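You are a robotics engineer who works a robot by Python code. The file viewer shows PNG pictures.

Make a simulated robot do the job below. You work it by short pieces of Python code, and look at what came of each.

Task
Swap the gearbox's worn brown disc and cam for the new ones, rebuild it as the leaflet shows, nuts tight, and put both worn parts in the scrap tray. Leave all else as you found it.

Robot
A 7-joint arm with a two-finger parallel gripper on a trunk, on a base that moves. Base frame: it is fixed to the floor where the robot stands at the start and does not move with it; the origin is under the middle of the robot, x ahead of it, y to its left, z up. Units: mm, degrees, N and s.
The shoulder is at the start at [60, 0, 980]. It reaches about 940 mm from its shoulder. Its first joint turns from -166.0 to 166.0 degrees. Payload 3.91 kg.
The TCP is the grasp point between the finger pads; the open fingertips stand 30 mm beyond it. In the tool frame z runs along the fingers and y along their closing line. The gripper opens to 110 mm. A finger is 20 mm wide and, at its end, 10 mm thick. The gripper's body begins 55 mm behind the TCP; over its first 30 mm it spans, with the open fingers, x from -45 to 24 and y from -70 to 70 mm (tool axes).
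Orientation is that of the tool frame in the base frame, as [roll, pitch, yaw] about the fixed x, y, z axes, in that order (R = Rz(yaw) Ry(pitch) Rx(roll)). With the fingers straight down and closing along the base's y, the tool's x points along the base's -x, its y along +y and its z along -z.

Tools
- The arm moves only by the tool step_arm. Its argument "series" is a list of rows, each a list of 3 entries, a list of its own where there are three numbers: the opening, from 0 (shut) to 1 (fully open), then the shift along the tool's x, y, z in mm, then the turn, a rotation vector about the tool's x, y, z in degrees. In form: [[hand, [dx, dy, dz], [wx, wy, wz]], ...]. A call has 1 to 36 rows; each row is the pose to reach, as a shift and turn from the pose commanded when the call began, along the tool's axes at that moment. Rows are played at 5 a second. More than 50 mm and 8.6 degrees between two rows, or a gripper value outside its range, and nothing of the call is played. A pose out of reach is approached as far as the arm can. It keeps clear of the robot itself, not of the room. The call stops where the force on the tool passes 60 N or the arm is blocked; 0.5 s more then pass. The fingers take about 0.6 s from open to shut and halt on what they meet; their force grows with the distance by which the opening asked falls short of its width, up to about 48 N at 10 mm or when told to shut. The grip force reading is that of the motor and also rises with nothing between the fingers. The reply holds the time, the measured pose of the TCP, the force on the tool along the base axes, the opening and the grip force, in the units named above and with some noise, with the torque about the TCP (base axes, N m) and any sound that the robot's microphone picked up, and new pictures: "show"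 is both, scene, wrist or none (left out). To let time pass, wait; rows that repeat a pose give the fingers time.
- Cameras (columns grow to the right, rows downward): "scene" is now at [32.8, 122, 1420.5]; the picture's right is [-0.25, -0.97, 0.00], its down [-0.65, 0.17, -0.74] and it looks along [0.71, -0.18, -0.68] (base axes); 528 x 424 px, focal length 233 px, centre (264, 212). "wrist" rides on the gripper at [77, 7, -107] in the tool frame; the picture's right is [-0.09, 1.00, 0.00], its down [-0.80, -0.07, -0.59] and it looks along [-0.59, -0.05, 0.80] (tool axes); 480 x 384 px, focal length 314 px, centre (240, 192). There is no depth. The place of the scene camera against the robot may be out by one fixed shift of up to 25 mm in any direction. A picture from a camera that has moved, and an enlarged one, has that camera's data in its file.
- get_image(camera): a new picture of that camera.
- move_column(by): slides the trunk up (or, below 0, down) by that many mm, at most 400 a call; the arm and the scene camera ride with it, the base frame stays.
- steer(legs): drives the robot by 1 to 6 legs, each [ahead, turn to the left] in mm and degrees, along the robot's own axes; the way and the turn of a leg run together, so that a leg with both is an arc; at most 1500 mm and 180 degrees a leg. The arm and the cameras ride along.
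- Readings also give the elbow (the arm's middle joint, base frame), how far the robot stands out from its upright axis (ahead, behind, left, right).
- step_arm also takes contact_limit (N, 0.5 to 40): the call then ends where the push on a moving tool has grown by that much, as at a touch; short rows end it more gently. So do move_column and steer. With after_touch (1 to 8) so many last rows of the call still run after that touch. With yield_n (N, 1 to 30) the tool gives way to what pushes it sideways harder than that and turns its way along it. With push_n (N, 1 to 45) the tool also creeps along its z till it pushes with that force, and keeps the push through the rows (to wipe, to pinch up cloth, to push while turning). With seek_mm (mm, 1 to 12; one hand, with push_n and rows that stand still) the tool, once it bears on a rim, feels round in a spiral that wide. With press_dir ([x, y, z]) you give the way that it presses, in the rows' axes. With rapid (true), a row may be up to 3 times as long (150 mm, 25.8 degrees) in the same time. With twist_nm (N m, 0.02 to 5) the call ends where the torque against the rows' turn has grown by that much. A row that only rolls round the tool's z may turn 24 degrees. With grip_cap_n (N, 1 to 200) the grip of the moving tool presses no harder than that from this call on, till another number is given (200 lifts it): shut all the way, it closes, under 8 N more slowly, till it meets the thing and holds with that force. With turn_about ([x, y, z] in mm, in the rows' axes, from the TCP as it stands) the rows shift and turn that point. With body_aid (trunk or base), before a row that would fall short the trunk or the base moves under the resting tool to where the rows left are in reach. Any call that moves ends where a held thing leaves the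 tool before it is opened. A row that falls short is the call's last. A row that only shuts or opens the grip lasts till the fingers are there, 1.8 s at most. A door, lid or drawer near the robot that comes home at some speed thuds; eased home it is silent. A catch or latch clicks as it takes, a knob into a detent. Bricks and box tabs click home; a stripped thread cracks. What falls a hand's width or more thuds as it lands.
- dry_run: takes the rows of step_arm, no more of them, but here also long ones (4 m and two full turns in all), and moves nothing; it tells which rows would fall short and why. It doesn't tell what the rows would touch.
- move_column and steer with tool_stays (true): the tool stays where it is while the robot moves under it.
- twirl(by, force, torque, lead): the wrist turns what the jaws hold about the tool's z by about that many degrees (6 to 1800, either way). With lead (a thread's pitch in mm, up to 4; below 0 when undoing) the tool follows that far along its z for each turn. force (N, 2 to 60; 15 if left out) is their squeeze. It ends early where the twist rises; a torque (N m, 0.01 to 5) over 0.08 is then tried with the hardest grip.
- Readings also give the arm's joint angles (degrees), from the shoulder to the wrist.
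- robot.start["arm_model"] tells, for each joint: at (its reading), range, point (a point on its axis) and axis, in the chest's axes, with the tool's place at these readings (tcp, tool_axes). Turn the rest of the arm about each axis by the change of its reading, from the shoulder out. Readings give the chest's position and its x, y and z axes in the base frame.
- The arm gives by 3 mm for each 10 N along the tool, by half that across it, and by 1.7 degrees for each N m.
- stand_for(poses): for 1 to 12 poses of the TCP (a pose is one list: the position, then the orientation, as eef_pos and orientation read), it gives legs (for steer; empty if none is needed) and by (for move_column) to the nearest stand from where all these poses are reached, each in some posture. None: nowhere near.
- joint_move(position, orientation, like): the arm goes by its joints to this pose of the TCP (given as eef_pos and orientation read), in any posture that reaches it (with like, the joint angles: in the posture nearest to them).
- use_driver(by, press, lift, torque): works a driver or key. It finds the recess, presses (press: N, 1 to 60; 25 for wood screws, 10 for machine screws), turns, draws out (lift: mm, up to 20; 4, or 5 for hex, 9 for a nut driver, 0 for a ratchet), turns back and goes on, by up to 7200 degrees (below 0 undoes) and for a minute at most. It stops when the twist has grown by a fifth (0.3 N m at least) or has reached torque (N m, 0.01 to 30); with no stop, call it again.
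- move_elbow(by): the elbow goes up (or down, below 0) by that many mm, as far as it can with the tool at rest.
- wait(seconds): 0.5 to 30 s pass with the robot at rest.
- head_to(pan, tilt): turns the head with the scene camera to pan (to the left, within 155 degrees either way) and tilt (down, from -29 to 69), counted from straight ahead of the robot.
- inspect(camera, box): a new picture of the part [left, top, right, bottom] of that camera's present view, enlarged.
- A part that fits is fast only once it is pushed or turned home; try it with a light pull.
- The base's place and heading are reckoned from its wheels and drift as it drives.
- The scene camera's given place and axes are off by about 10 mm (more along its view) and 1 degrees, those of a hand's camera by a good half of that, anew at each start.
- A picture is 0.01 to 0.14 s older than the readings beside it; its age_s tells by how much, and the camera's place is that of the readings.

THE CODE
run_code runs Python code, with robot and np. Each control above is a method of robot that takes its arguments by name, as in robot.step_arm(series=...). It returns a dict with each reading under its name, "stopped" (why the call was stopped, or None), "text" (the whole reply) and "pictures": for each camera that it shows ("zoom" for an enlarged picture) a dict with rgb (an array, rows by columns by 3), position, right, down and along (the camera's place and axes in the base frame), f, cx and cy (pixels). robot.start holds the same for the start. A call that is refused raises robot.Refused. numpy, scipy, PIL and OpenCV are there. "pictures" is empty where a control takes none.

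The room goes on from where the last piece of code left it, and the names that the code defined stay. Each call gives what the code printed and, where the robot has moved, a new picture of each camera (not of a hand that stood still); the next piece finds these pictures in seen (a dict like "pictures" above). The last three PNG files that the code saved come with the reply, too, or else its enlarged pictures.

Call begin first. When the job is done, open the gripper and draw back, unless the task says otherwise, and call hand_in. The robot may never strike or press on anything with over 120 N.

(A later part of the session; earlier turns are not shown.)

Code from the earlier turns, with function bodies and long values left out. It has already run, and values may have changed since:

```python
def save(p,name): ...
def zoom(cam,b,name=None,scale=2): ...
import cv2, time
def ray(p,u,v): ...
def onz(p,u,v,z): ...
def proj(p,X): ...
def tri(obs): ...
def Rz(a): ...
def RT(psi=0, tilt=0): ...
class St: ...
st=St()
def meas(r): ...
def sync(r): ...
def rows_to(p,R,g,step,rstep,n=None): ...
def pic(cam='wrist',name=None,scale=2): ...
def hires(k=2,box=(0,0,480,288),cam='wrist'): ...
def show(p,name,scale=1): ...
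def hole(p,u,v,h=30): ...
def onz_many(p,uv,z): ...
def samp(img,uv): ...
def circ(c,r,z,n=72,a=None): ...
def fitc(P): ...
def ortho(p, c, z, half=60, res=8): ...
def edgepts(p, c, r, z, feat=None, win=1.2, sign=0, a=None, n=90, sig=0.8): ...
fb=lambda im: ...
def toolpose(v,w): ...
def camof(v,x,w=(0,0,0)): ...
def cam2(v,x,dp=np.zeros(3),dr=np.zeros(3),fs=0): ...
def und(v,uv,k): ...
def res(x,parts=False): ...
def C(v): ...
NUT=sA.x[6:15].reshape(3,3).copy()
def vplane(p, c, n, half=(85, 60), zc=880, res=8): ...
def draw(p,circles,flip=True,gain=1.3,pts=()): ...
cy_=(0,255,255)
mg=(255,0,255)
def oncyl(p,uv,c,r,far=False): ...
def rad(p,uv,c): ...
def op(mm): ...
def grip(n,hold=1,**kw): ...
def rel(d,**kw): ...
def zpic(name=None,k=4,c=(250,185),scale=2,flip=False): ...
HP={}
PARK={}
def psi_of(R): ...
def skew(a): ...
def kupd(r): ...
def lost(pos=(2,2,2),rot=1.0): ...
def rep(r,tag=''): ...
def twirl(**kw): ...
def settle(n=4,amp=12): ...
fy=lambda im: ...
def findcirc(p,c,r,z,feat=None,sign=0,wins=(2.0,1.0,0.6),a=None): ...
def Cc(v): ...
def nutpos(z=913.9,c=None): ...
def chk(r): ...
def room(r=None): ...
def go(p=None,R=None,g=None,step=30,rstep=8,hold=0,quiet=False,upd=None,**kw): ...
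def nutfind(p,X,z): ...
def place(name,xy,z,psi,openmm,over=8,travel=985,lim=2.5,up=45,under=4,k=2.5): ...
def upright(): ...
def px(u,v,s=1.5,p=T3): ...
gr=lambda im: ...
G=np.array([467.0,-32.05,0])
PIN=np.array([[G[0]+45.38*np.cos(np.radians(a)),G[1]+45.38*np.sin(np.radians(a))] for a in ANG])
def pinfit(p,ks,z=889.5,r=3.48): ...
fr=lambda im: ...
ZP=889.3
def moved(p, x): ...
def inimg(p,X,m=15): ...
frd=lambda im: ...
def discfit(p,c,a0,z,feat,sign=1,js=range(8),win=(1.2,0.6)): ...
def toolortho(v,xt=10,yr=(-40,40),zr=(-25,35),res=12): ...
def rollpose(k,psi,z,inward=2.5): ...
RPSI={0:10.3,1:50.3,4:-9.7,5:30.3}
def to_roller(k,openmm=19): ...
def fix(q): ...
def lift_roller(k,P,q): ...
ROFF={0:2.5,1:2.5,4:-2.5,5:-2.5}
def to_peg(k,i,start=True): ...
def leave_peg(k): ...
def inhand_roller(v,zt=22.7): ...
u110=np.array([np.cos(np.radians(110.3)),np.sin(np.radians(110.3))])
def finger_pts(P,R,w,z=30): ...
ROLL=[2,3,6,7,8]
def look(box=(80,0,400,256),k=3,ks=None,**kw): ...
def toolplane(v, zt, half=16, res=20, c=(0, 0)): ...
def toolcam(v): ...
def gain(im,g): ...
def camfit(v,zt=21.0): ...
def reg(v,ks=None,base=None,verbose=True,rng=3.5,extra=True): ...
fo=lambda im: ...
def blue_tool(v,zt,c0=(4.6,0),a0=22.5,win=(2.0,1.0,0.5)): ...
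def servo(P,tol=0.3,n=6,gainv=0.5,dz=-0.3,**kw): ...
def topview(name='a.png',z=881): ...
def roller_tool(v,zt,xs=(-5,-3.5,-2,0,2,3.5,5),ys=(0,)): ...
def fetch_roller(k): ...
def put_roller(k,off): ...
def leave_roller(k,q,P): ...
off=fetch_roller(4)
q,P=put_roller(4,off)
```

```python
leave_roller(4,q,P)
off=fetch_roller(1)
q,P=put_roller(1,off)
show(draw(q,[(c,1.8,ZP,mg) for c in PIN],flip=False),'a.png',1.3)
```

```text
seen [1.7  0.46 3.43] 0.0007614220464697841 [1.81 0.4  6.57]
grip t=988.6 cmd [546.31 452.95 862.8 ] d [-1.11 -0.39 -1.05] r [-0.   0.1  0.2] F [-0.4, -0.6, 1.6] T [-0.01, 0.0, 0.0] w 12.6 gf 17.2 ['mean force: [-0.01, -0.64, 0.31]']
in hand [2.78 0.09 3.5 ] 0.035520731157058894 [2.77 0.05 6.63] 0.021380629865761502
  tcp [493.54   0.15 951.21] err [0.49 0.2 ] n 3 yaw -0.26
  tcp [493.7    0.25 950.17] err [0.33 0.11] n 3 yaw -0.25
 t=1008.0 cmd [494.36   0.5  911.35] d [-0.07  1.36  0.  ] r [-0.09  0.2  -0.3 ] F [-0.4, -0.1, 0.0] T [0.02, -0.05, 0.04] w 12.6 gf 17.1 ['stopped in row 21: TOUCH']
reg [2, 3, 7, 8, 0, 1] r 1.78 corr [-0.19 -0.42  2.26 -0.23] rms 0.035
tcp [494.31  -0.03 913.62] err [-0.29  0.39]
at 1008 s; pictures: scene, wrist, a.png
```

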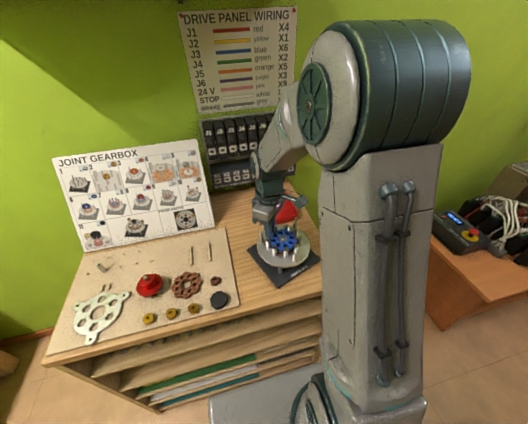

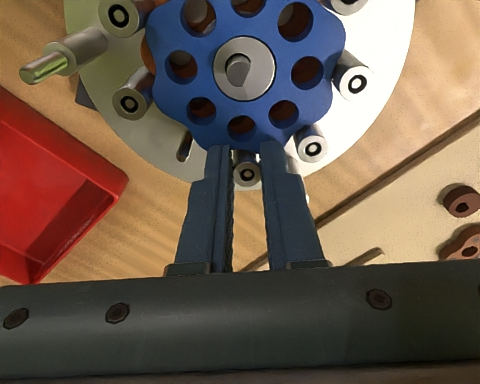

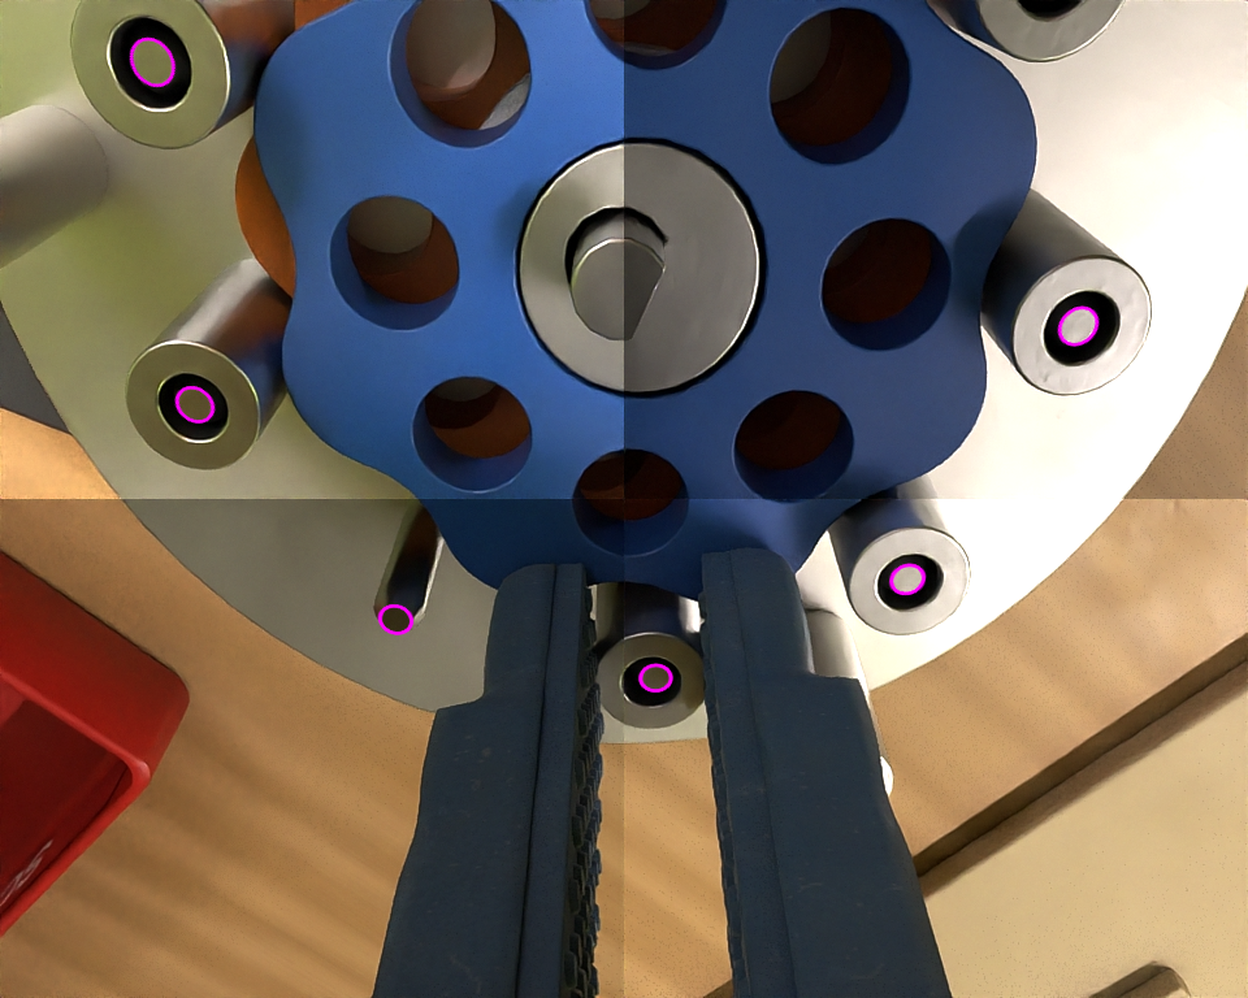

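```python
leave_roller(1,q,P)
off=fetch_roller(0)
q,P=put_roller(0,off)
show(draw(q,[(c,1.8,ZP,mg) for c in PIN],flip=False),'a.png',1.3)
```

```text
seen [2.16 1.17 3.45] 0.034751410394880056 [2.14 1.18 6.71]
grip t=1023.7 cmd [546.38 497.99 862.8 ] d [0.11 0.76 0.45] r [ 0.  -0.1  0.1] F [1.4, 0.5, 0.3] T [-0.01, 0.03, 0.04] w 12.6 gf 16.9 ['mean force: [0.0, -0.14, -0.06]']
in hand [2.88 0.13 3.49] 0.037380928146160564 [2.93 0.06 6.6 ] 0.023430843146395652
  tcp [508.93 -25.47 951.02] err [-0.48  0.82] n 4 yaw 0.05
  tcp [508.1  -25.14 950.87] err [0.35 0.49] n 4 yaw 0.06
  tcp [508.38 -24.09 949.67] err [ 0.06 -0.55] n 4 yaw 0.07
  tcp [508.17 -25.12 949.51] err [0.28 0.47] n 4 yaw 0.05
 t=1046.0 cmd [508.59 -23.78 912.05] d [ 0.51 -0.66  0.  ] r [-0.23  0.16  0.  ] F [-0.4, 0.8, 0.9] T [-0.04, -0.02, -0.05] w 12.6 gf 16.7 ['stopped in row 22: TOUCH']
reg [2, 6, 7, 8, 1, 0] r 1.79 corr [-0.22 -0.43  1.3   0.07] rms 0.017
tcp [508.36 -24.16 913.36] err [ 0.09 -0.49]
at 1046 s; pictures: scene, wrist, a.png
```

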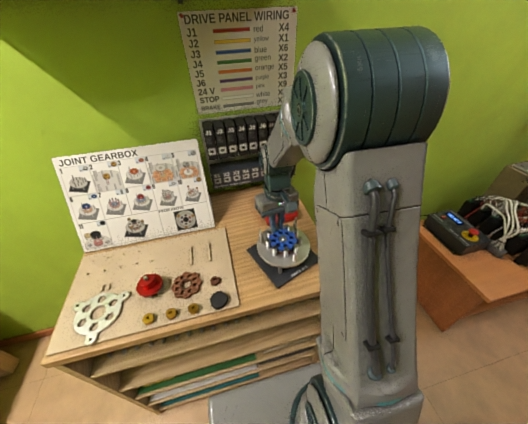

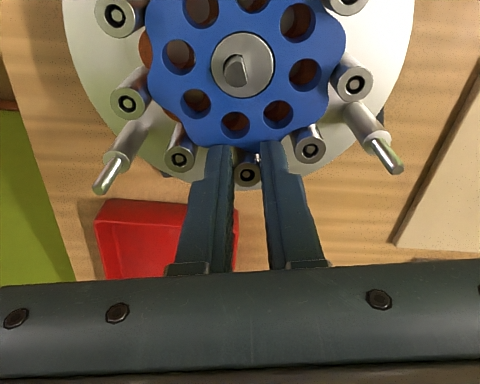

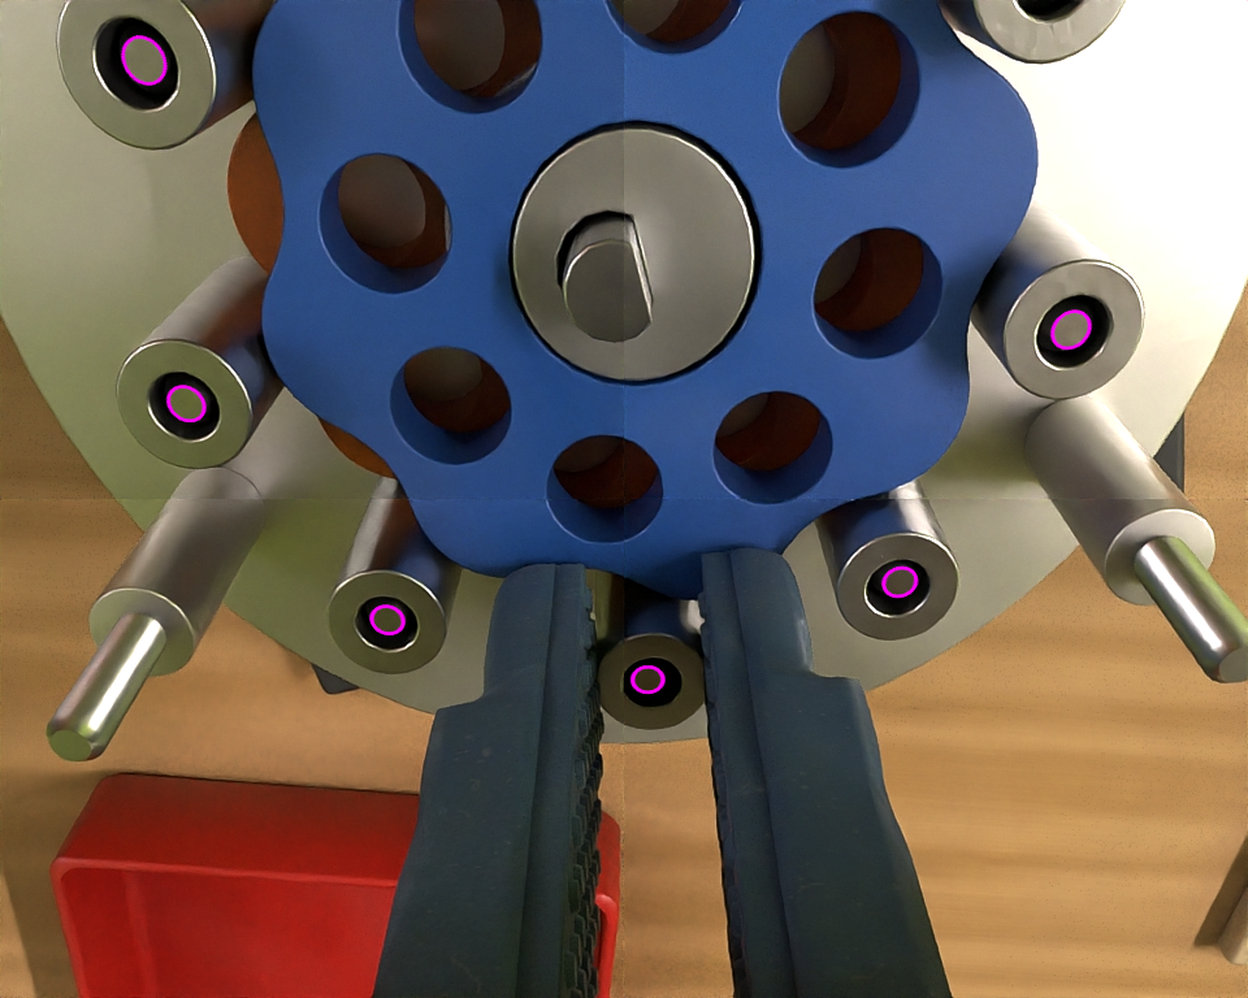

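```python
leave_roller(0,q,P)
go([G[0]+18,G[1],975],RT(0,0),g=1,quiet=True,hold=1)
q9=topview()
x,e,rr=discfit(q9,G[:2]+2.3*u110,-2.2,881.2,fb); print(x[:2]-G[:2],x[2:],e,rr)
go([G[0],G[1],990],RT(0),quiet=True,hold=1)
P=PARK['carrier'][0]; print(P)
go([450,150,990],g=op(50),quiet=True,hold=1); upright()
go([P[0],P[1],960],quiet=True,hold=1); go([P[0],P[1],930],quiet=True,hold=1); go([P[0],P[1],905],quiet=True,hold=1)
r=go([P[0],P[1],872.3],step=5,contact_limit=3,hold=2)
v=hires(3,(80,0,400,256))
def car_tool(v,dz=0):
    p=toolcam(v)
    s_,e=findcirc(p,(0,0),4.8,-(2+dz),None,0,(2.0,1.0,0.5),a=np.arange(-100,101,4))
    h,e2=findcirc(p,(0,0),17.2,-(13.4+dz),fr,0,(2.0,1.0,0.5),a=np.arange(125,236,2))
    fl,e3=findcirc(p,(0,0),32.3,-(42.4+dz),fr,-1,(2.0,1.0,0.5),a=np.arange(125,236,2))
    return s_,h,fl
for n,w in (('before',HP['car']),('now',v)): print(n,car_tool(w))
show(np.hstack([HP['car']['rgb'][150:,150:850],v['rgb'][150:,150:850]]),'b.png')
```

```text
reg [2, 3, 6, 7, 8, 5, 4, 1, 0] r 1.81 corr [ 0.23 -0.42  0.52 -0.1 ] rms 0.012
[-0.84  2.12] [-2.22 25.28] 0.0075343701154508835 6.580509876980999
[448.   350.01 871.55]
elbow [155.0, 33.0, 1349.4] [-14.6, 9.8, 7.2, 112.7, -1.6, 57.3, 22.5] [ 0.23 -0.64 -0.61]
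 t=1061.9 cmd [448.   350.01 872.3 ] d [ 0.89 -0.36  0.65] r [-0.  -0.2  0. ] F [-0.1, 0.8, -0.8] T [-0.01, 0.0, -0.02] w 50.2 gf 0.1 ['mean force: [0.52, -0.11, -0.27]']
before (array([-1.68,  0.17,  5.43]), array([-0.33,  0.15, 17.08]), array([ 3.09, -0.15, 31.98]))
now (array([-0.97,  0.9 ,  4.69]), array([ 0.37,  0.56, 17.94]), array([-0.79,  0.77, 32.32]))
at 1062 s; pictures: scene, wrist, a.png, b.png
```

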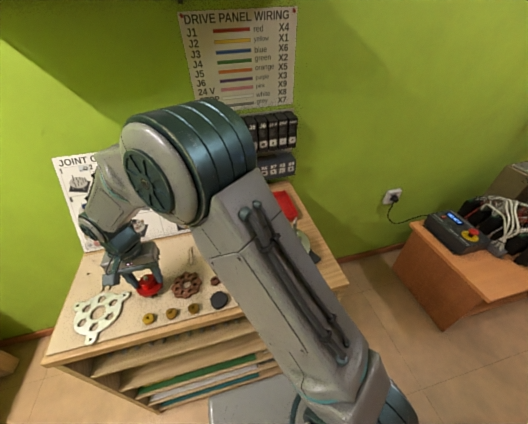

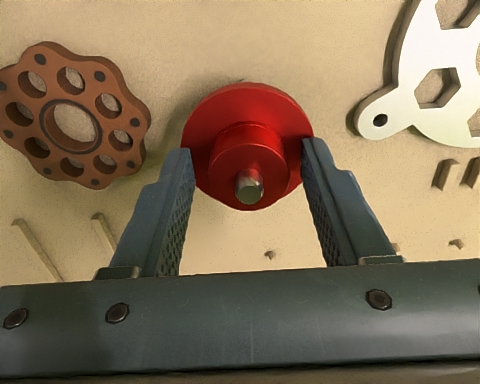

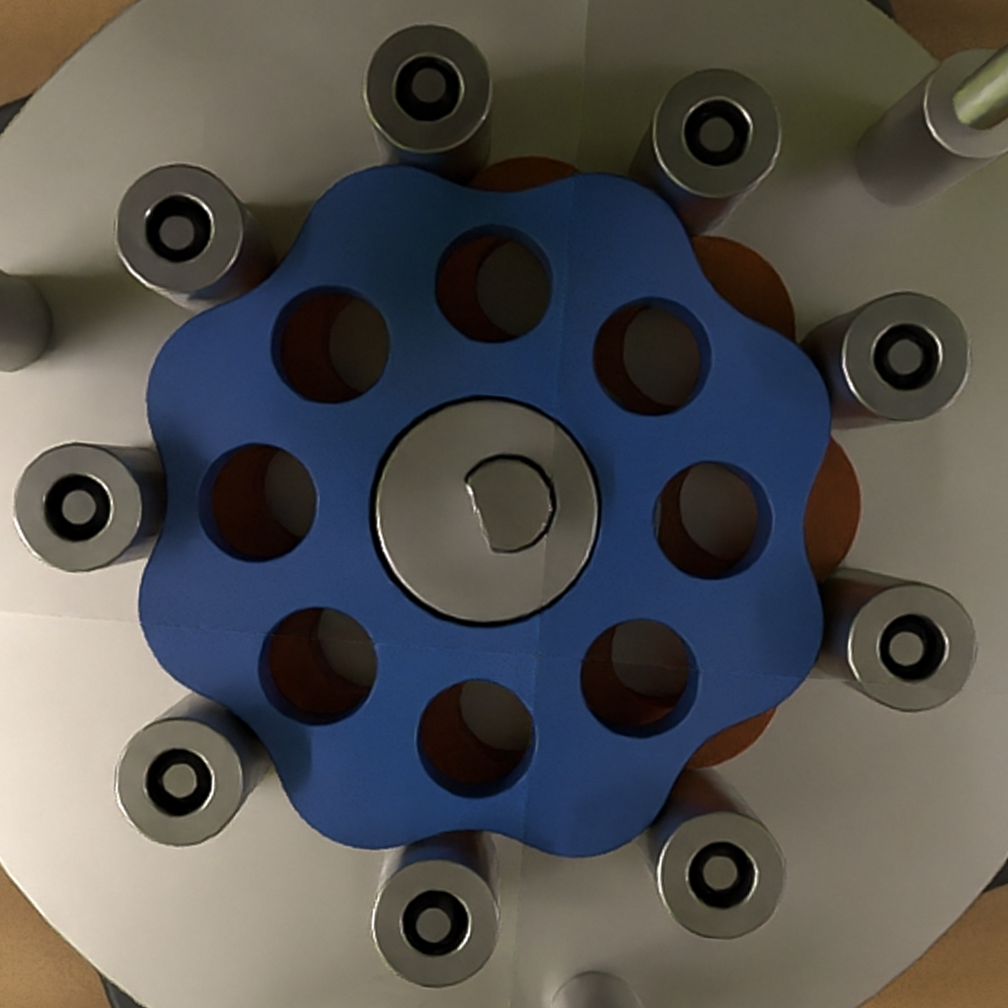

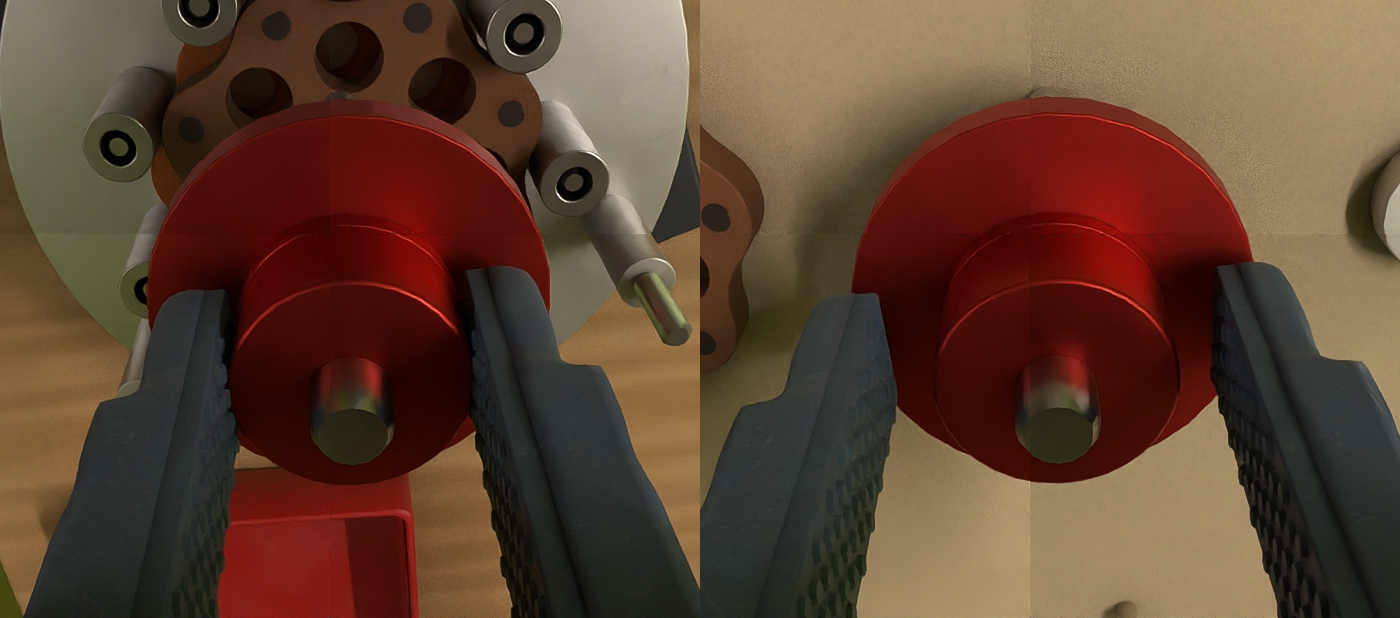

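```python
rel([-0.1,0.55,0],hold=2,quiet=True)
grip(30,hold=2)
rel([0,0,15],step=3,hold=1,quiet=True); rel([0,0,40],hold=2,quiet=True)
HP['car2']=hires(3,(80,0,400,256))
def edges(v):
    g=np.log(v['rgb'][...,0].astype(np.float32)+10); g=cv2.GaussianBlur(g,(0,0),1.0)
    return np.hypot(cv2.Sobel(g,cv2.CV_32F,1,0),cv2.Sobel(g,cv2.CV_32F,0,1))
def shift(a,b,box,m=14):
    l,t,r_,b_=box; A=np.clip(edges(a),0,1)[t:b_,l:r_]; B=np.clip(edges(b),0,1)[t-m:b_+m,l-m:r_+m]
    Rm=cv2.matchTemplate(B,A,cv2.TM_CCOEFF_NORMED); Rm=cv2.resize(Rm,None,fx=8,fy=8,interpolation=cv2.INTER_CUBIC); j,i=np.unravel_index(Rm.argmax(),Rm.shape)
    return np.array([(i+.5)/8-.5-m,(j+.5)/8-.5-m]),round(float(Rm.max()),2)
for n,b in (('stub',(450,500,555,620)),('hubtop',(400,420,600,490)),('flange',(380,255,610,320)),('finger',(600,405,700,470))): print(n,shift(HP['car'],HP['car2'],b))
show(np.hstack([gain(cv2.resize(HP[n]['rgb'][215:335,390:590],None,fx=3.5,fy=3.5,interpolation=cv2.INTER_CUBIC),1.6) for n in ('car','car2')]),'a.png')
v=HP['car0']; q=reg(v,base=Cc(v)); CARP=Rz(q['corr'][3])@(v['cmd']-G)+G+q['corr'][:3]; print(CARP)
```

```text
grip t=1064.2 cmd [447.9  350.56 872.3 ] d [ 0.49 -0.91 -0.25] r [-0.  -0.1  0. ] F [-0.3, -0.6, 0.1] T [0.0, 0.03, -0.01] w 35.1 gf 28.4 ['mean force: [-0.28, 0.06, 0.07]']
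stub (array([-0.44, -0.44]), 0.86)
hubtop (array([-0.94, -0.94]), 0.94)
flange (array([ 0.06, -1.81]), 0.71)
finger (array([ 0.06, -0.19]), 0.89)
reg [2, 3, 6, 8, 5, 4, 0] r 1.79 corr [ 0.28  0.03  0.55 -0.21] rms 0.029
[467.08 -32.42 925.55]
at 1066 s; pictures: scene, wrist, a.png
```

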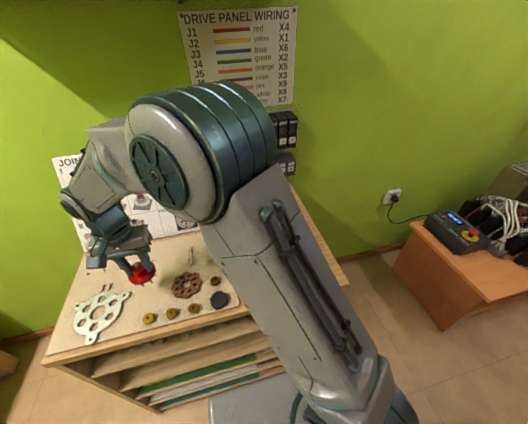

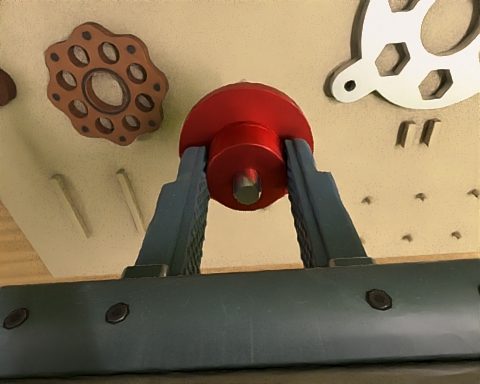

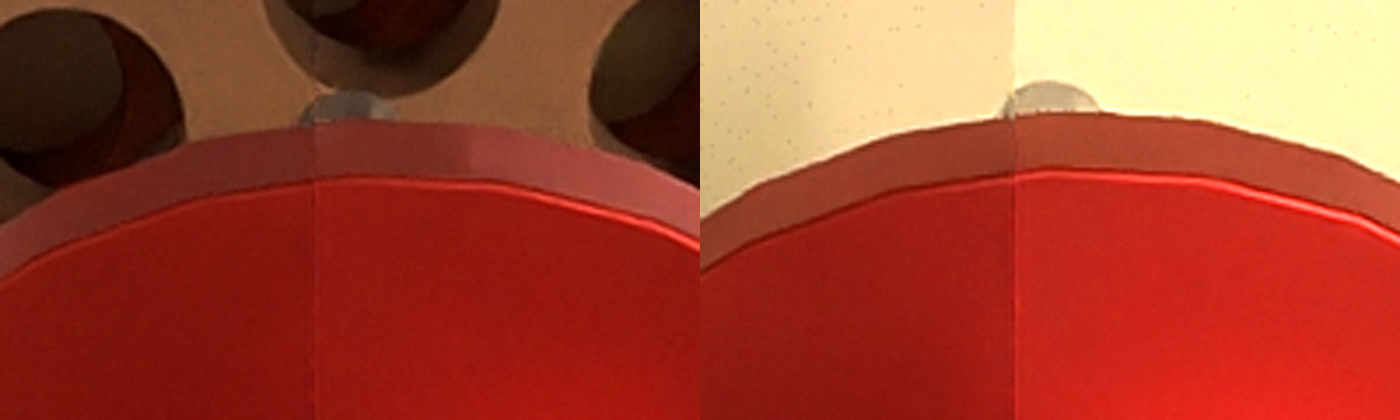

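```python
go([st.p[0],st.p[1],1000],quiet=True,hold=1)
go([460,120,1003],RT(0.3),quiet=True,hold=1)
PK=np.array([467.3,-32.2,925.5])
go([PK[0],PK[1],1003],quiet=True,hold=1); go([PK[0],PK[1],980],quiet=True,hold=1)
r=go([PK[0],PK[1],951],quiet=True,hold=2,step=4,contact_limit=3); assert not r['stopped']
q=servo(PK,tol=0.4,n=5,gainv=0.6,dz=-0.5)
st.p[2]+=0.6*(q['tcp'][2]-st.p[2])
r=go([st.p[0],st.p[1],937],step=0.8,contact_limit=4,hold=1)
q=look(); print(q['tcp'],PK-q['tcp'])
show(draw(q,[(c,1.8,ZP,mg) for c in PIN],flip=False),'a.png',1.3)
```

```text
tcp [467.66 -32.29 951.2 ] err [-0.36  0.09] n 6 yaw 0.2
 t=1078.1 cmd [467.3 -32.2 937. ] d [ 0.39 -0.85  0.55] r [ 0.1 -0.1  0.2] F [-0.2, -0.4, -2.3] T [0.01, 0.03, -0.02] w 35.1 gf 28.2 []
reg [2, 3, 6, 7, 8, 5, 4] r 1.8 corr [ 1.11 -0.84  0.88  0.21] rms 0.045
[468.41 -33.04 937.88] [ -1.11   0.84 -12.38]
at 1078 s; pictures: scene, wrist, a.png
```

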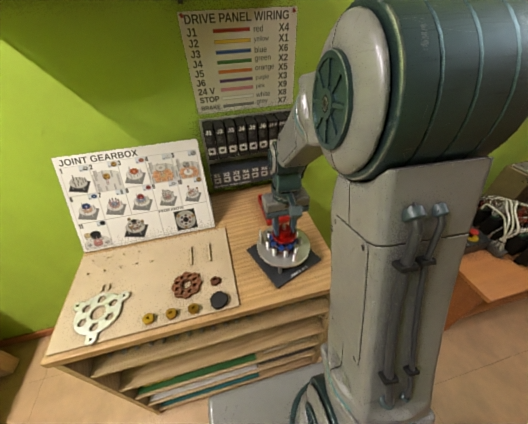

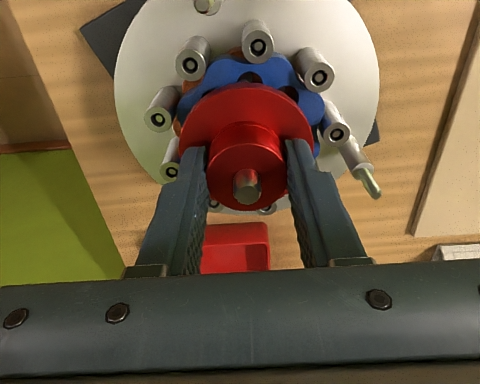

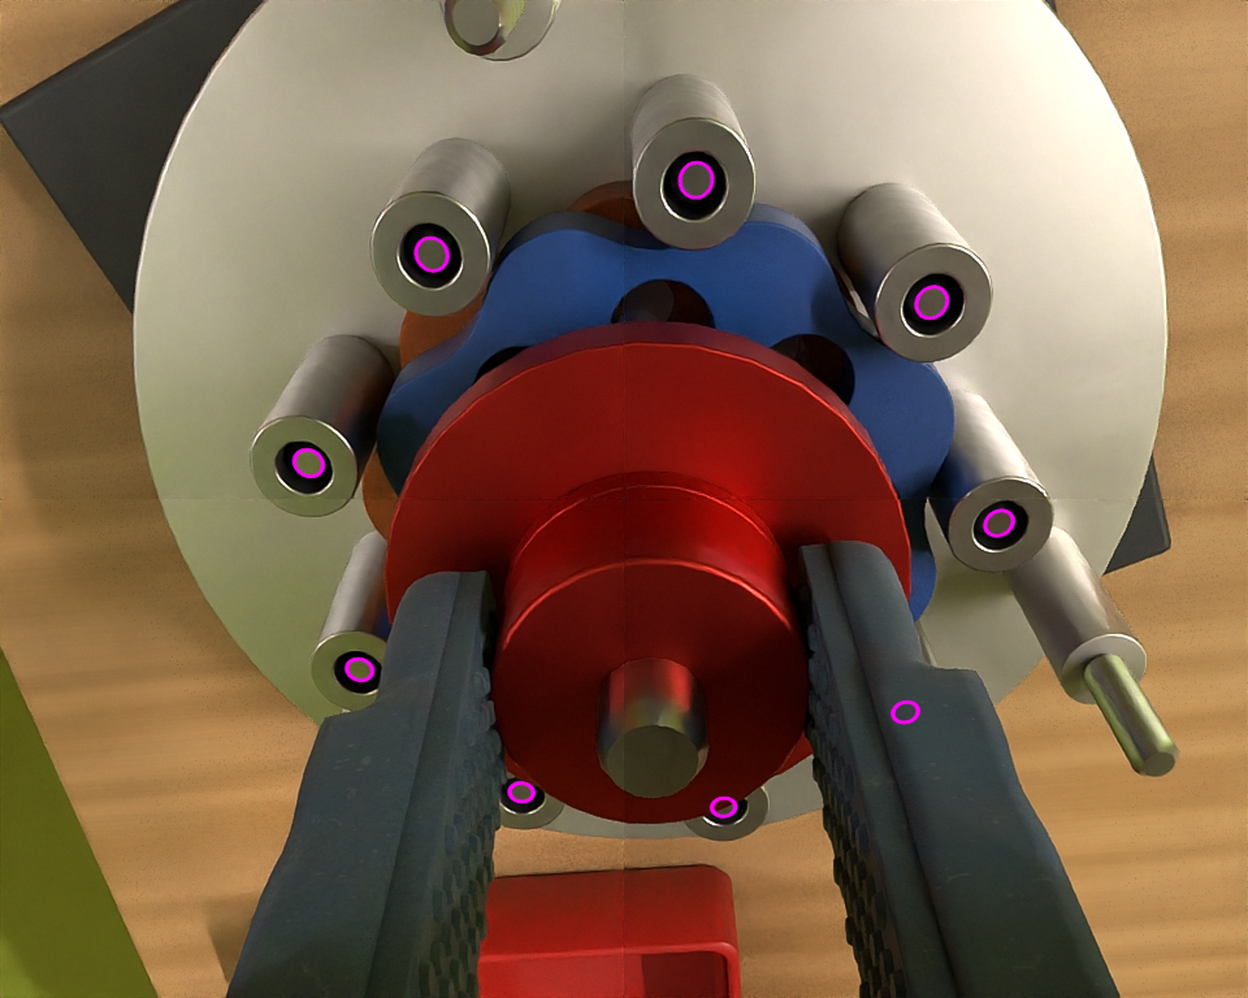

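```python
q=servo(PK,tol=0.4,n=4,gainv=0.6,dz=-0.4)
r=go([st.p[0],st.p[1],921],step=0.7,contact_limit=4.5,hold=1)
q=look(); print(q['tcp'],PK-q['tcp'])
show(np.hstack([HP['car0']['rgb'][:,130:850],q['rgb'][:,130:850]]),'a.png')
```

```text
tcp [468.42 -33.04 937.88] err [-1.12  0.84] n 7 yaw 0.21
  tcp [467.46 -32.69 937.36] err [-0.16  0.49] n 7 yaw 0.22
  tcp [467.86 -31.66 936.66] err [-0.56 -0.54] n 7 yaw 0.21
  tcp [466.77 -32.24 936.09] err [0.53 0.04] n 8 yaw 0.22
 t=1085.5 cmd [466.51 -31.7  924.45] d [ 1.38 -0.04  0.  ] r [ 0.1 -0.1  0.2] F [0.0, -0.5, -1.8] T [0.0, 0.02, -0.01] w 35.1 gf 28.1 ['stopped in row 17: TOUCH']
reg [2, 3, 6, 8, 5, 4, 0] r 1.81 corr [ 0.6  -0.11  1.36  0.2 ] rms 0.064
[467.11 -31.82 925.82] [ 0.19 -0.38 -0.32]
at 1086 s; pictures: scene, wrist, a.png
```

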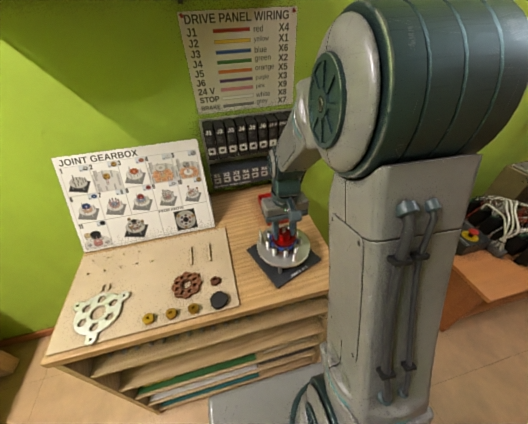

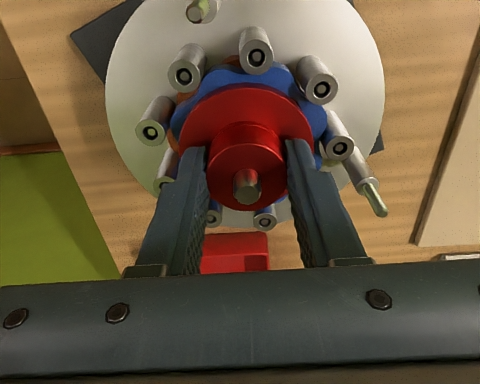

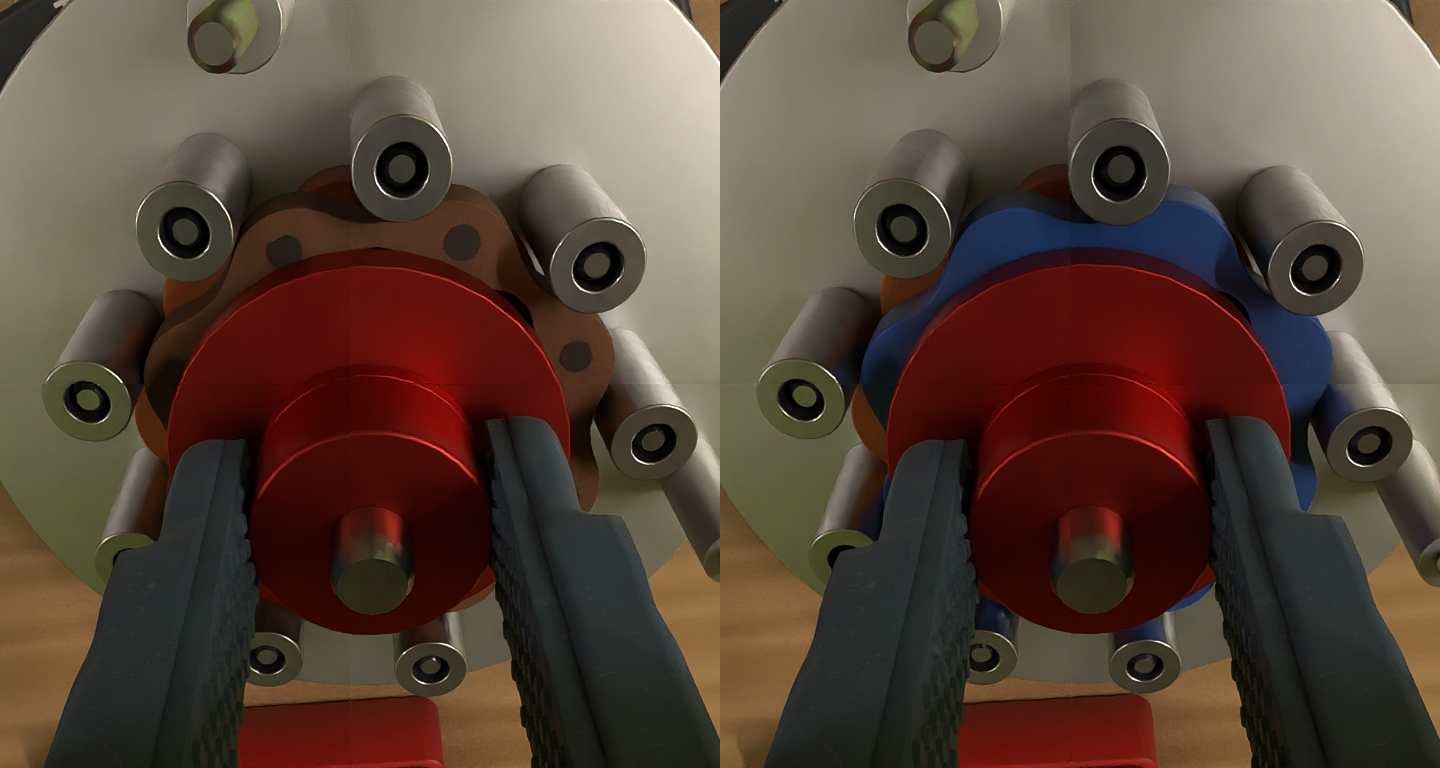

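```python
go(g=op(48),hold=2,quiet=True)
rel([0,0,30],step=5,quiet=True,hold=1); go([st.p[0],st.p[1],990],quiet=True,hold=1)
qq=look(); 
go([450,150,985],RT(0),g=1,quiet=True,hold=1)
P=PARK['cover'][0]
go([P[0],P[1]-30,950],quiet=True,hold=1); go([P[0],P[1],910],quiet=True,hold=1); go([P[0],P[1],880],quiet=True,hold=1)
go([P[0],P[1],853],quiet=True,hold=2,step=8)
v=hires(3,(0,0,480,256))
def cover_tool(v,zt,c=(0,0)):
    p=toolcam(v); o=[]
    for a in (180,60,-60):
        c1=np.array(c)+65.4*np.array([np.cos(np.radians(a)),np.sin(np.radians(a))])
        best=None
        for dx in (-1.5,0,1.5):
            for dy in (-1.5,0,1.5):
                try: f,e=findcirc(p,c1+[dx,dy],3.7,-zt,None,0,(1.2,0.7,0.4))
                except Exception: continue
                if abs(f[2]-3.7)<0.35 and (best is None or e<best[1]): best=(f,e)
        o.append(np.r_[best[0],best[1]] if best else [np.nan]*4)
    o=np.array(o); h,e=findcirc(p,c,18.6,-zt,None,0,(2.0,1.0,0.5))
    return o,np.r_[h,e]
print(cover_tool(HP['cover'],22.8)); print(cover_tool(v,853-816.2))
show(draw(toolcam(v),[((0,0),18.6,-36.8,mg),((0,0),53,-36.8,mg)],flip=False,gain=1),'a.png')
```

```text
reg [2, 3, 6, 7, 8, 5, 4, 1, 0] r 1.81 corr [ 0.53 -0.4   0.33  0.2 ] rms 0.043
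(array([[-64.94,   0.06,   3.89,   0.03],
       [ 32.78,  56.49,   3.71,   0.04],
       [ 32.48, -56.13,   3.62,   0.03]]), array([ 0.07,  0.1 , 18.62,  0.05]))
numpy/_core/fromnumeric.py:3860: RuntimeWarning: Mean of empty slice.
  return _methods._mean(a, axis=axis, dtype=dtype,
numpy/_core/_methods.py:144: RuntimeWarning: invalid value encountered in scalar divide
  ret = ret.dtype.type(ret / rcount)
(array([[-65.07,   1.16,   3.69,   0.01],
       [ 32.13,  56.94,   3.75,   0.04],
       [ 31.47, -55.11,   3.61,   0.03]]), array([-0.45,  1.01, 18.65,  0.09]))
at 1097 s; pictures: scene, wrist, a.png
```

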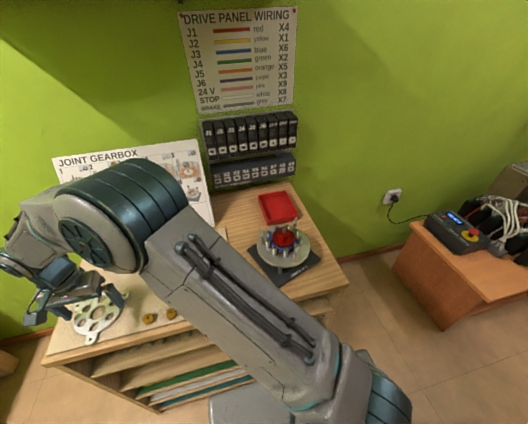

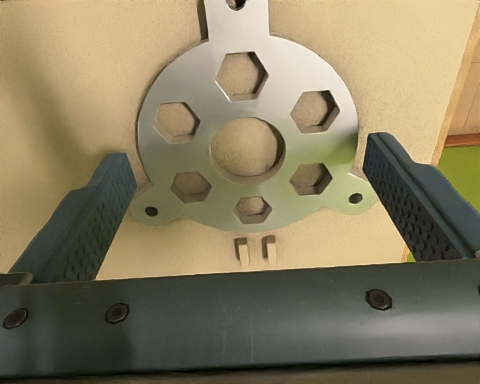

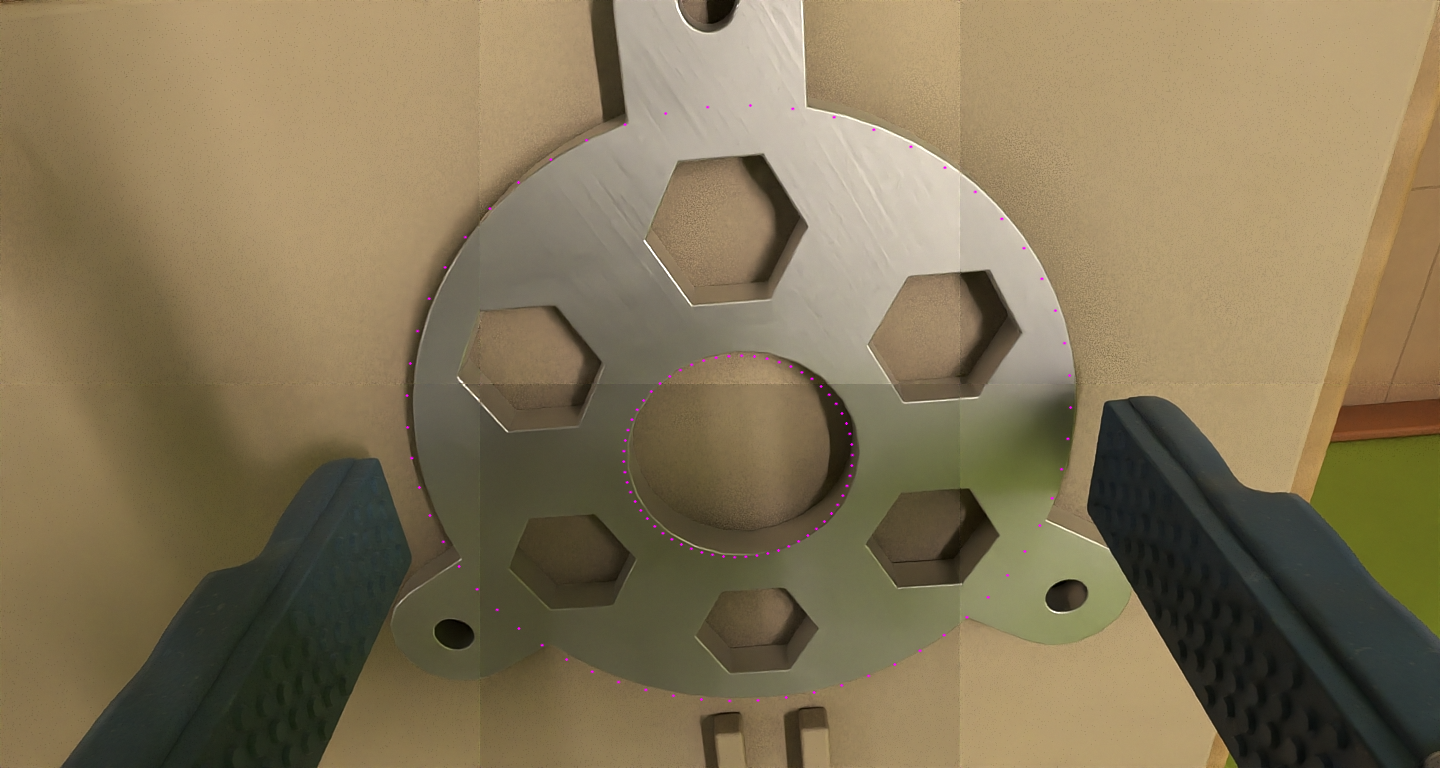

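```python
rel([0,0.8,-4],hold=2,quiet=True)
r=go([st.p[0],st.p[1],838.5],step=1.5,contact_limit=3,hold=2)
assert st.p[2]<840.5
if r['stopped']: rel([0,0,0.6],hold=1)
grip(35,hold=2)
rel([0,0,15],step=3,hold=1,quiet=True); rel([0,0,40],hold=2)
HP['cover2']=hires(3,(0,0,480,256))
print(cover_tool(HP['cover2'],22.8))
for n,b in (('hexA',(620,170,820,360)),('bore',(600,380,880,620)),('holeB',(1040,610,1140,690)),('holeC',(385,650,480,730)),('finger',(1100,385,1250,480))): print(n,shift(HP['cover'],HP['cover2'],b))
show(HP['cover2'],'a.png')
```

```text
t=1099.4 cmd [412.08 478.76 838.5 ] d [-0.39 -0.11 -0.55] r [-0. -0.  0.] F [-0.1, -0.6, -0.2] T [0.04, 0.03, -0.01] w 110.0 gf 0.0 ['mean force: [0.03, 0.4, 0.4]']
grip t=1100.4 cmd [412.08 478.76 838.5 ] d [-0.39  0.19 -0.45] r [-0. -0.  0.] F [0.1, -0.1, 1.2] T [0.14, 0.0, 0.02] w 106.8 gf 31.9 ['mean force: [-0.27, -0.33, 0.69]']
 t=1102.6 cmd [412.11 478.62 893.48] d [0.38 0.44 0.07] r [-0. -0.  0.] F [-0.3, 0.9, -1.3] T [-0.01, -0.01, 0.02] w 106.8 gf 32.5 ['mean force: [0.41, 0.03, -0.86]']
(array([[-65.19,   0.4 ,   3.82,   0.01],
       [ 32.78,  56.57,   3.69,   0.03],
       [ 32.25, -56.39,   3.67,   0.03]]), array([-0.01,  0.04, 18.92,  0.06]))
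hexA (array([ 0.31, -2.19]), 0.73)
bore (array([-0.19, -1.19]), 0.43)
holeB (array([ 0.19, -0.06]), 0.84)
holeC (array([-1.56, -0.56]), 0.7)
finger (array([-0.56, -0.31]), 0.54)
at 1103 s; pictures: scene, wrist, a.png
```

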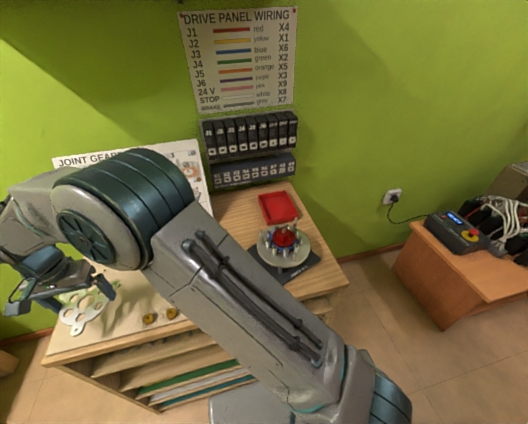

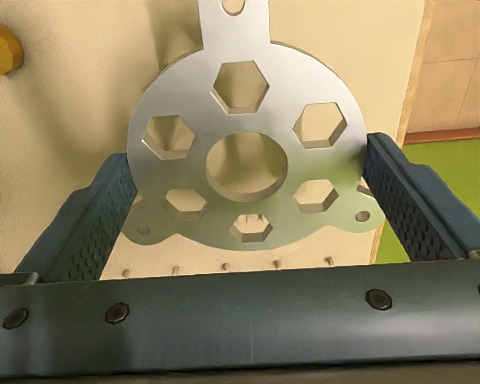

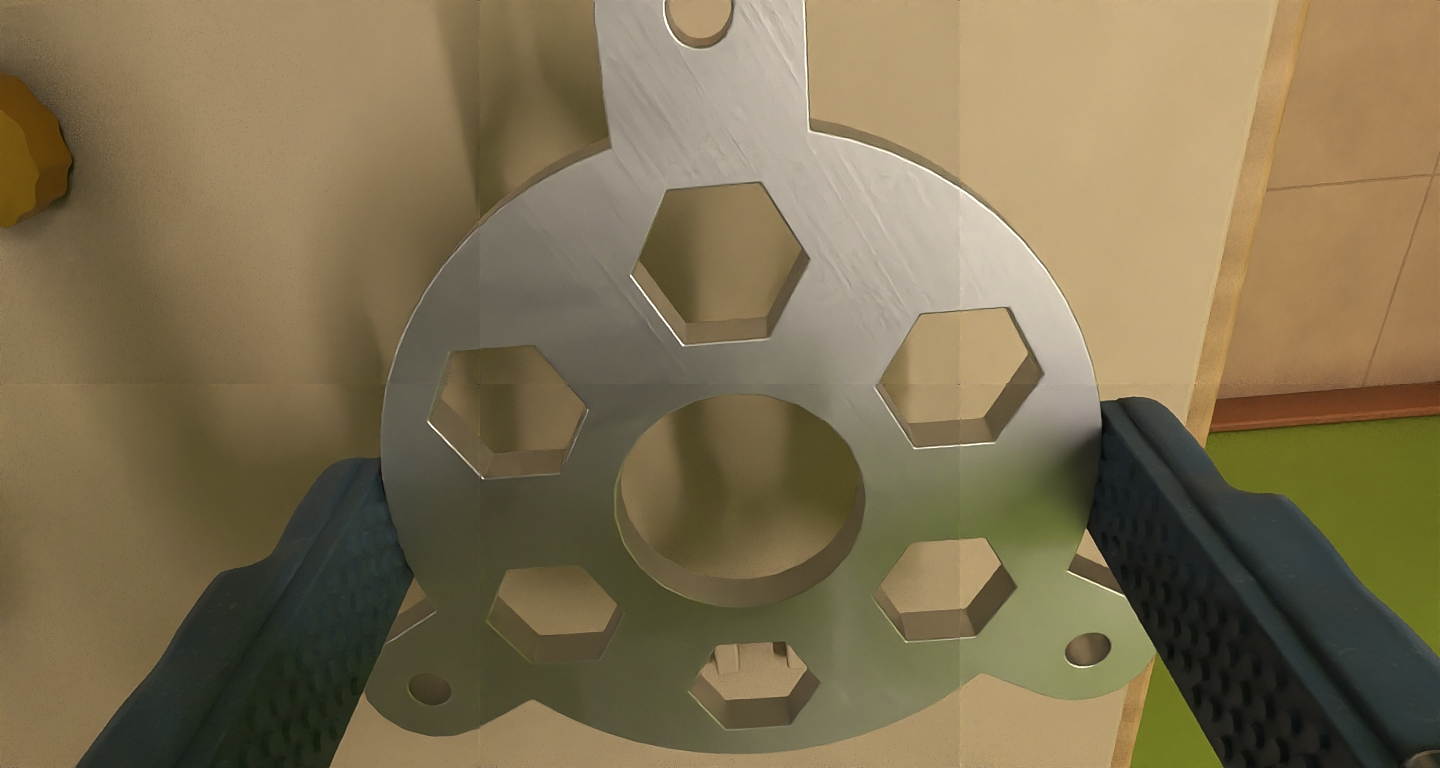

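```python
go([st.p[0],st.p[1]-30,985],quiet=True,hold=1)
go([450,150,990],RT(10.5),quiet=True,hold=1); upright()
PV=np.array([467.3,-32.05,923.0])
go([PV[0],PV[1],990],quiet=True,hold=1); go([PV[0],PV[1],972],quiet=True,hold=1)
r=go([PV[0],PV[1],958],quiet=True,hold=2,step=4,contact_limit=3); assert not r['stopped']
q=look(); print(q['tcp'])
show(draw(q,[(c,1.8,ZP,mg) for c in PIN]+[(n[:2]+[0.3,0.05],2,913.6,cy_) for n in NUT],flip=False,gain=1),'a.png',1.3)
```

```text
elbow [157.6, 29.9, 1349.8] [-14.9, 9.9, 6.9, 112.4, -1.4, 57.7, 11.8] [0.74 1.1  0.28]
reg [2, 7, 0] r 1.79 corr [ 0.25 -0.39 -0.12  0.04] rms 0.032
[467.55 -32.44 957.88]
at 1111 s; pictures: scene, wrist, a.png
```

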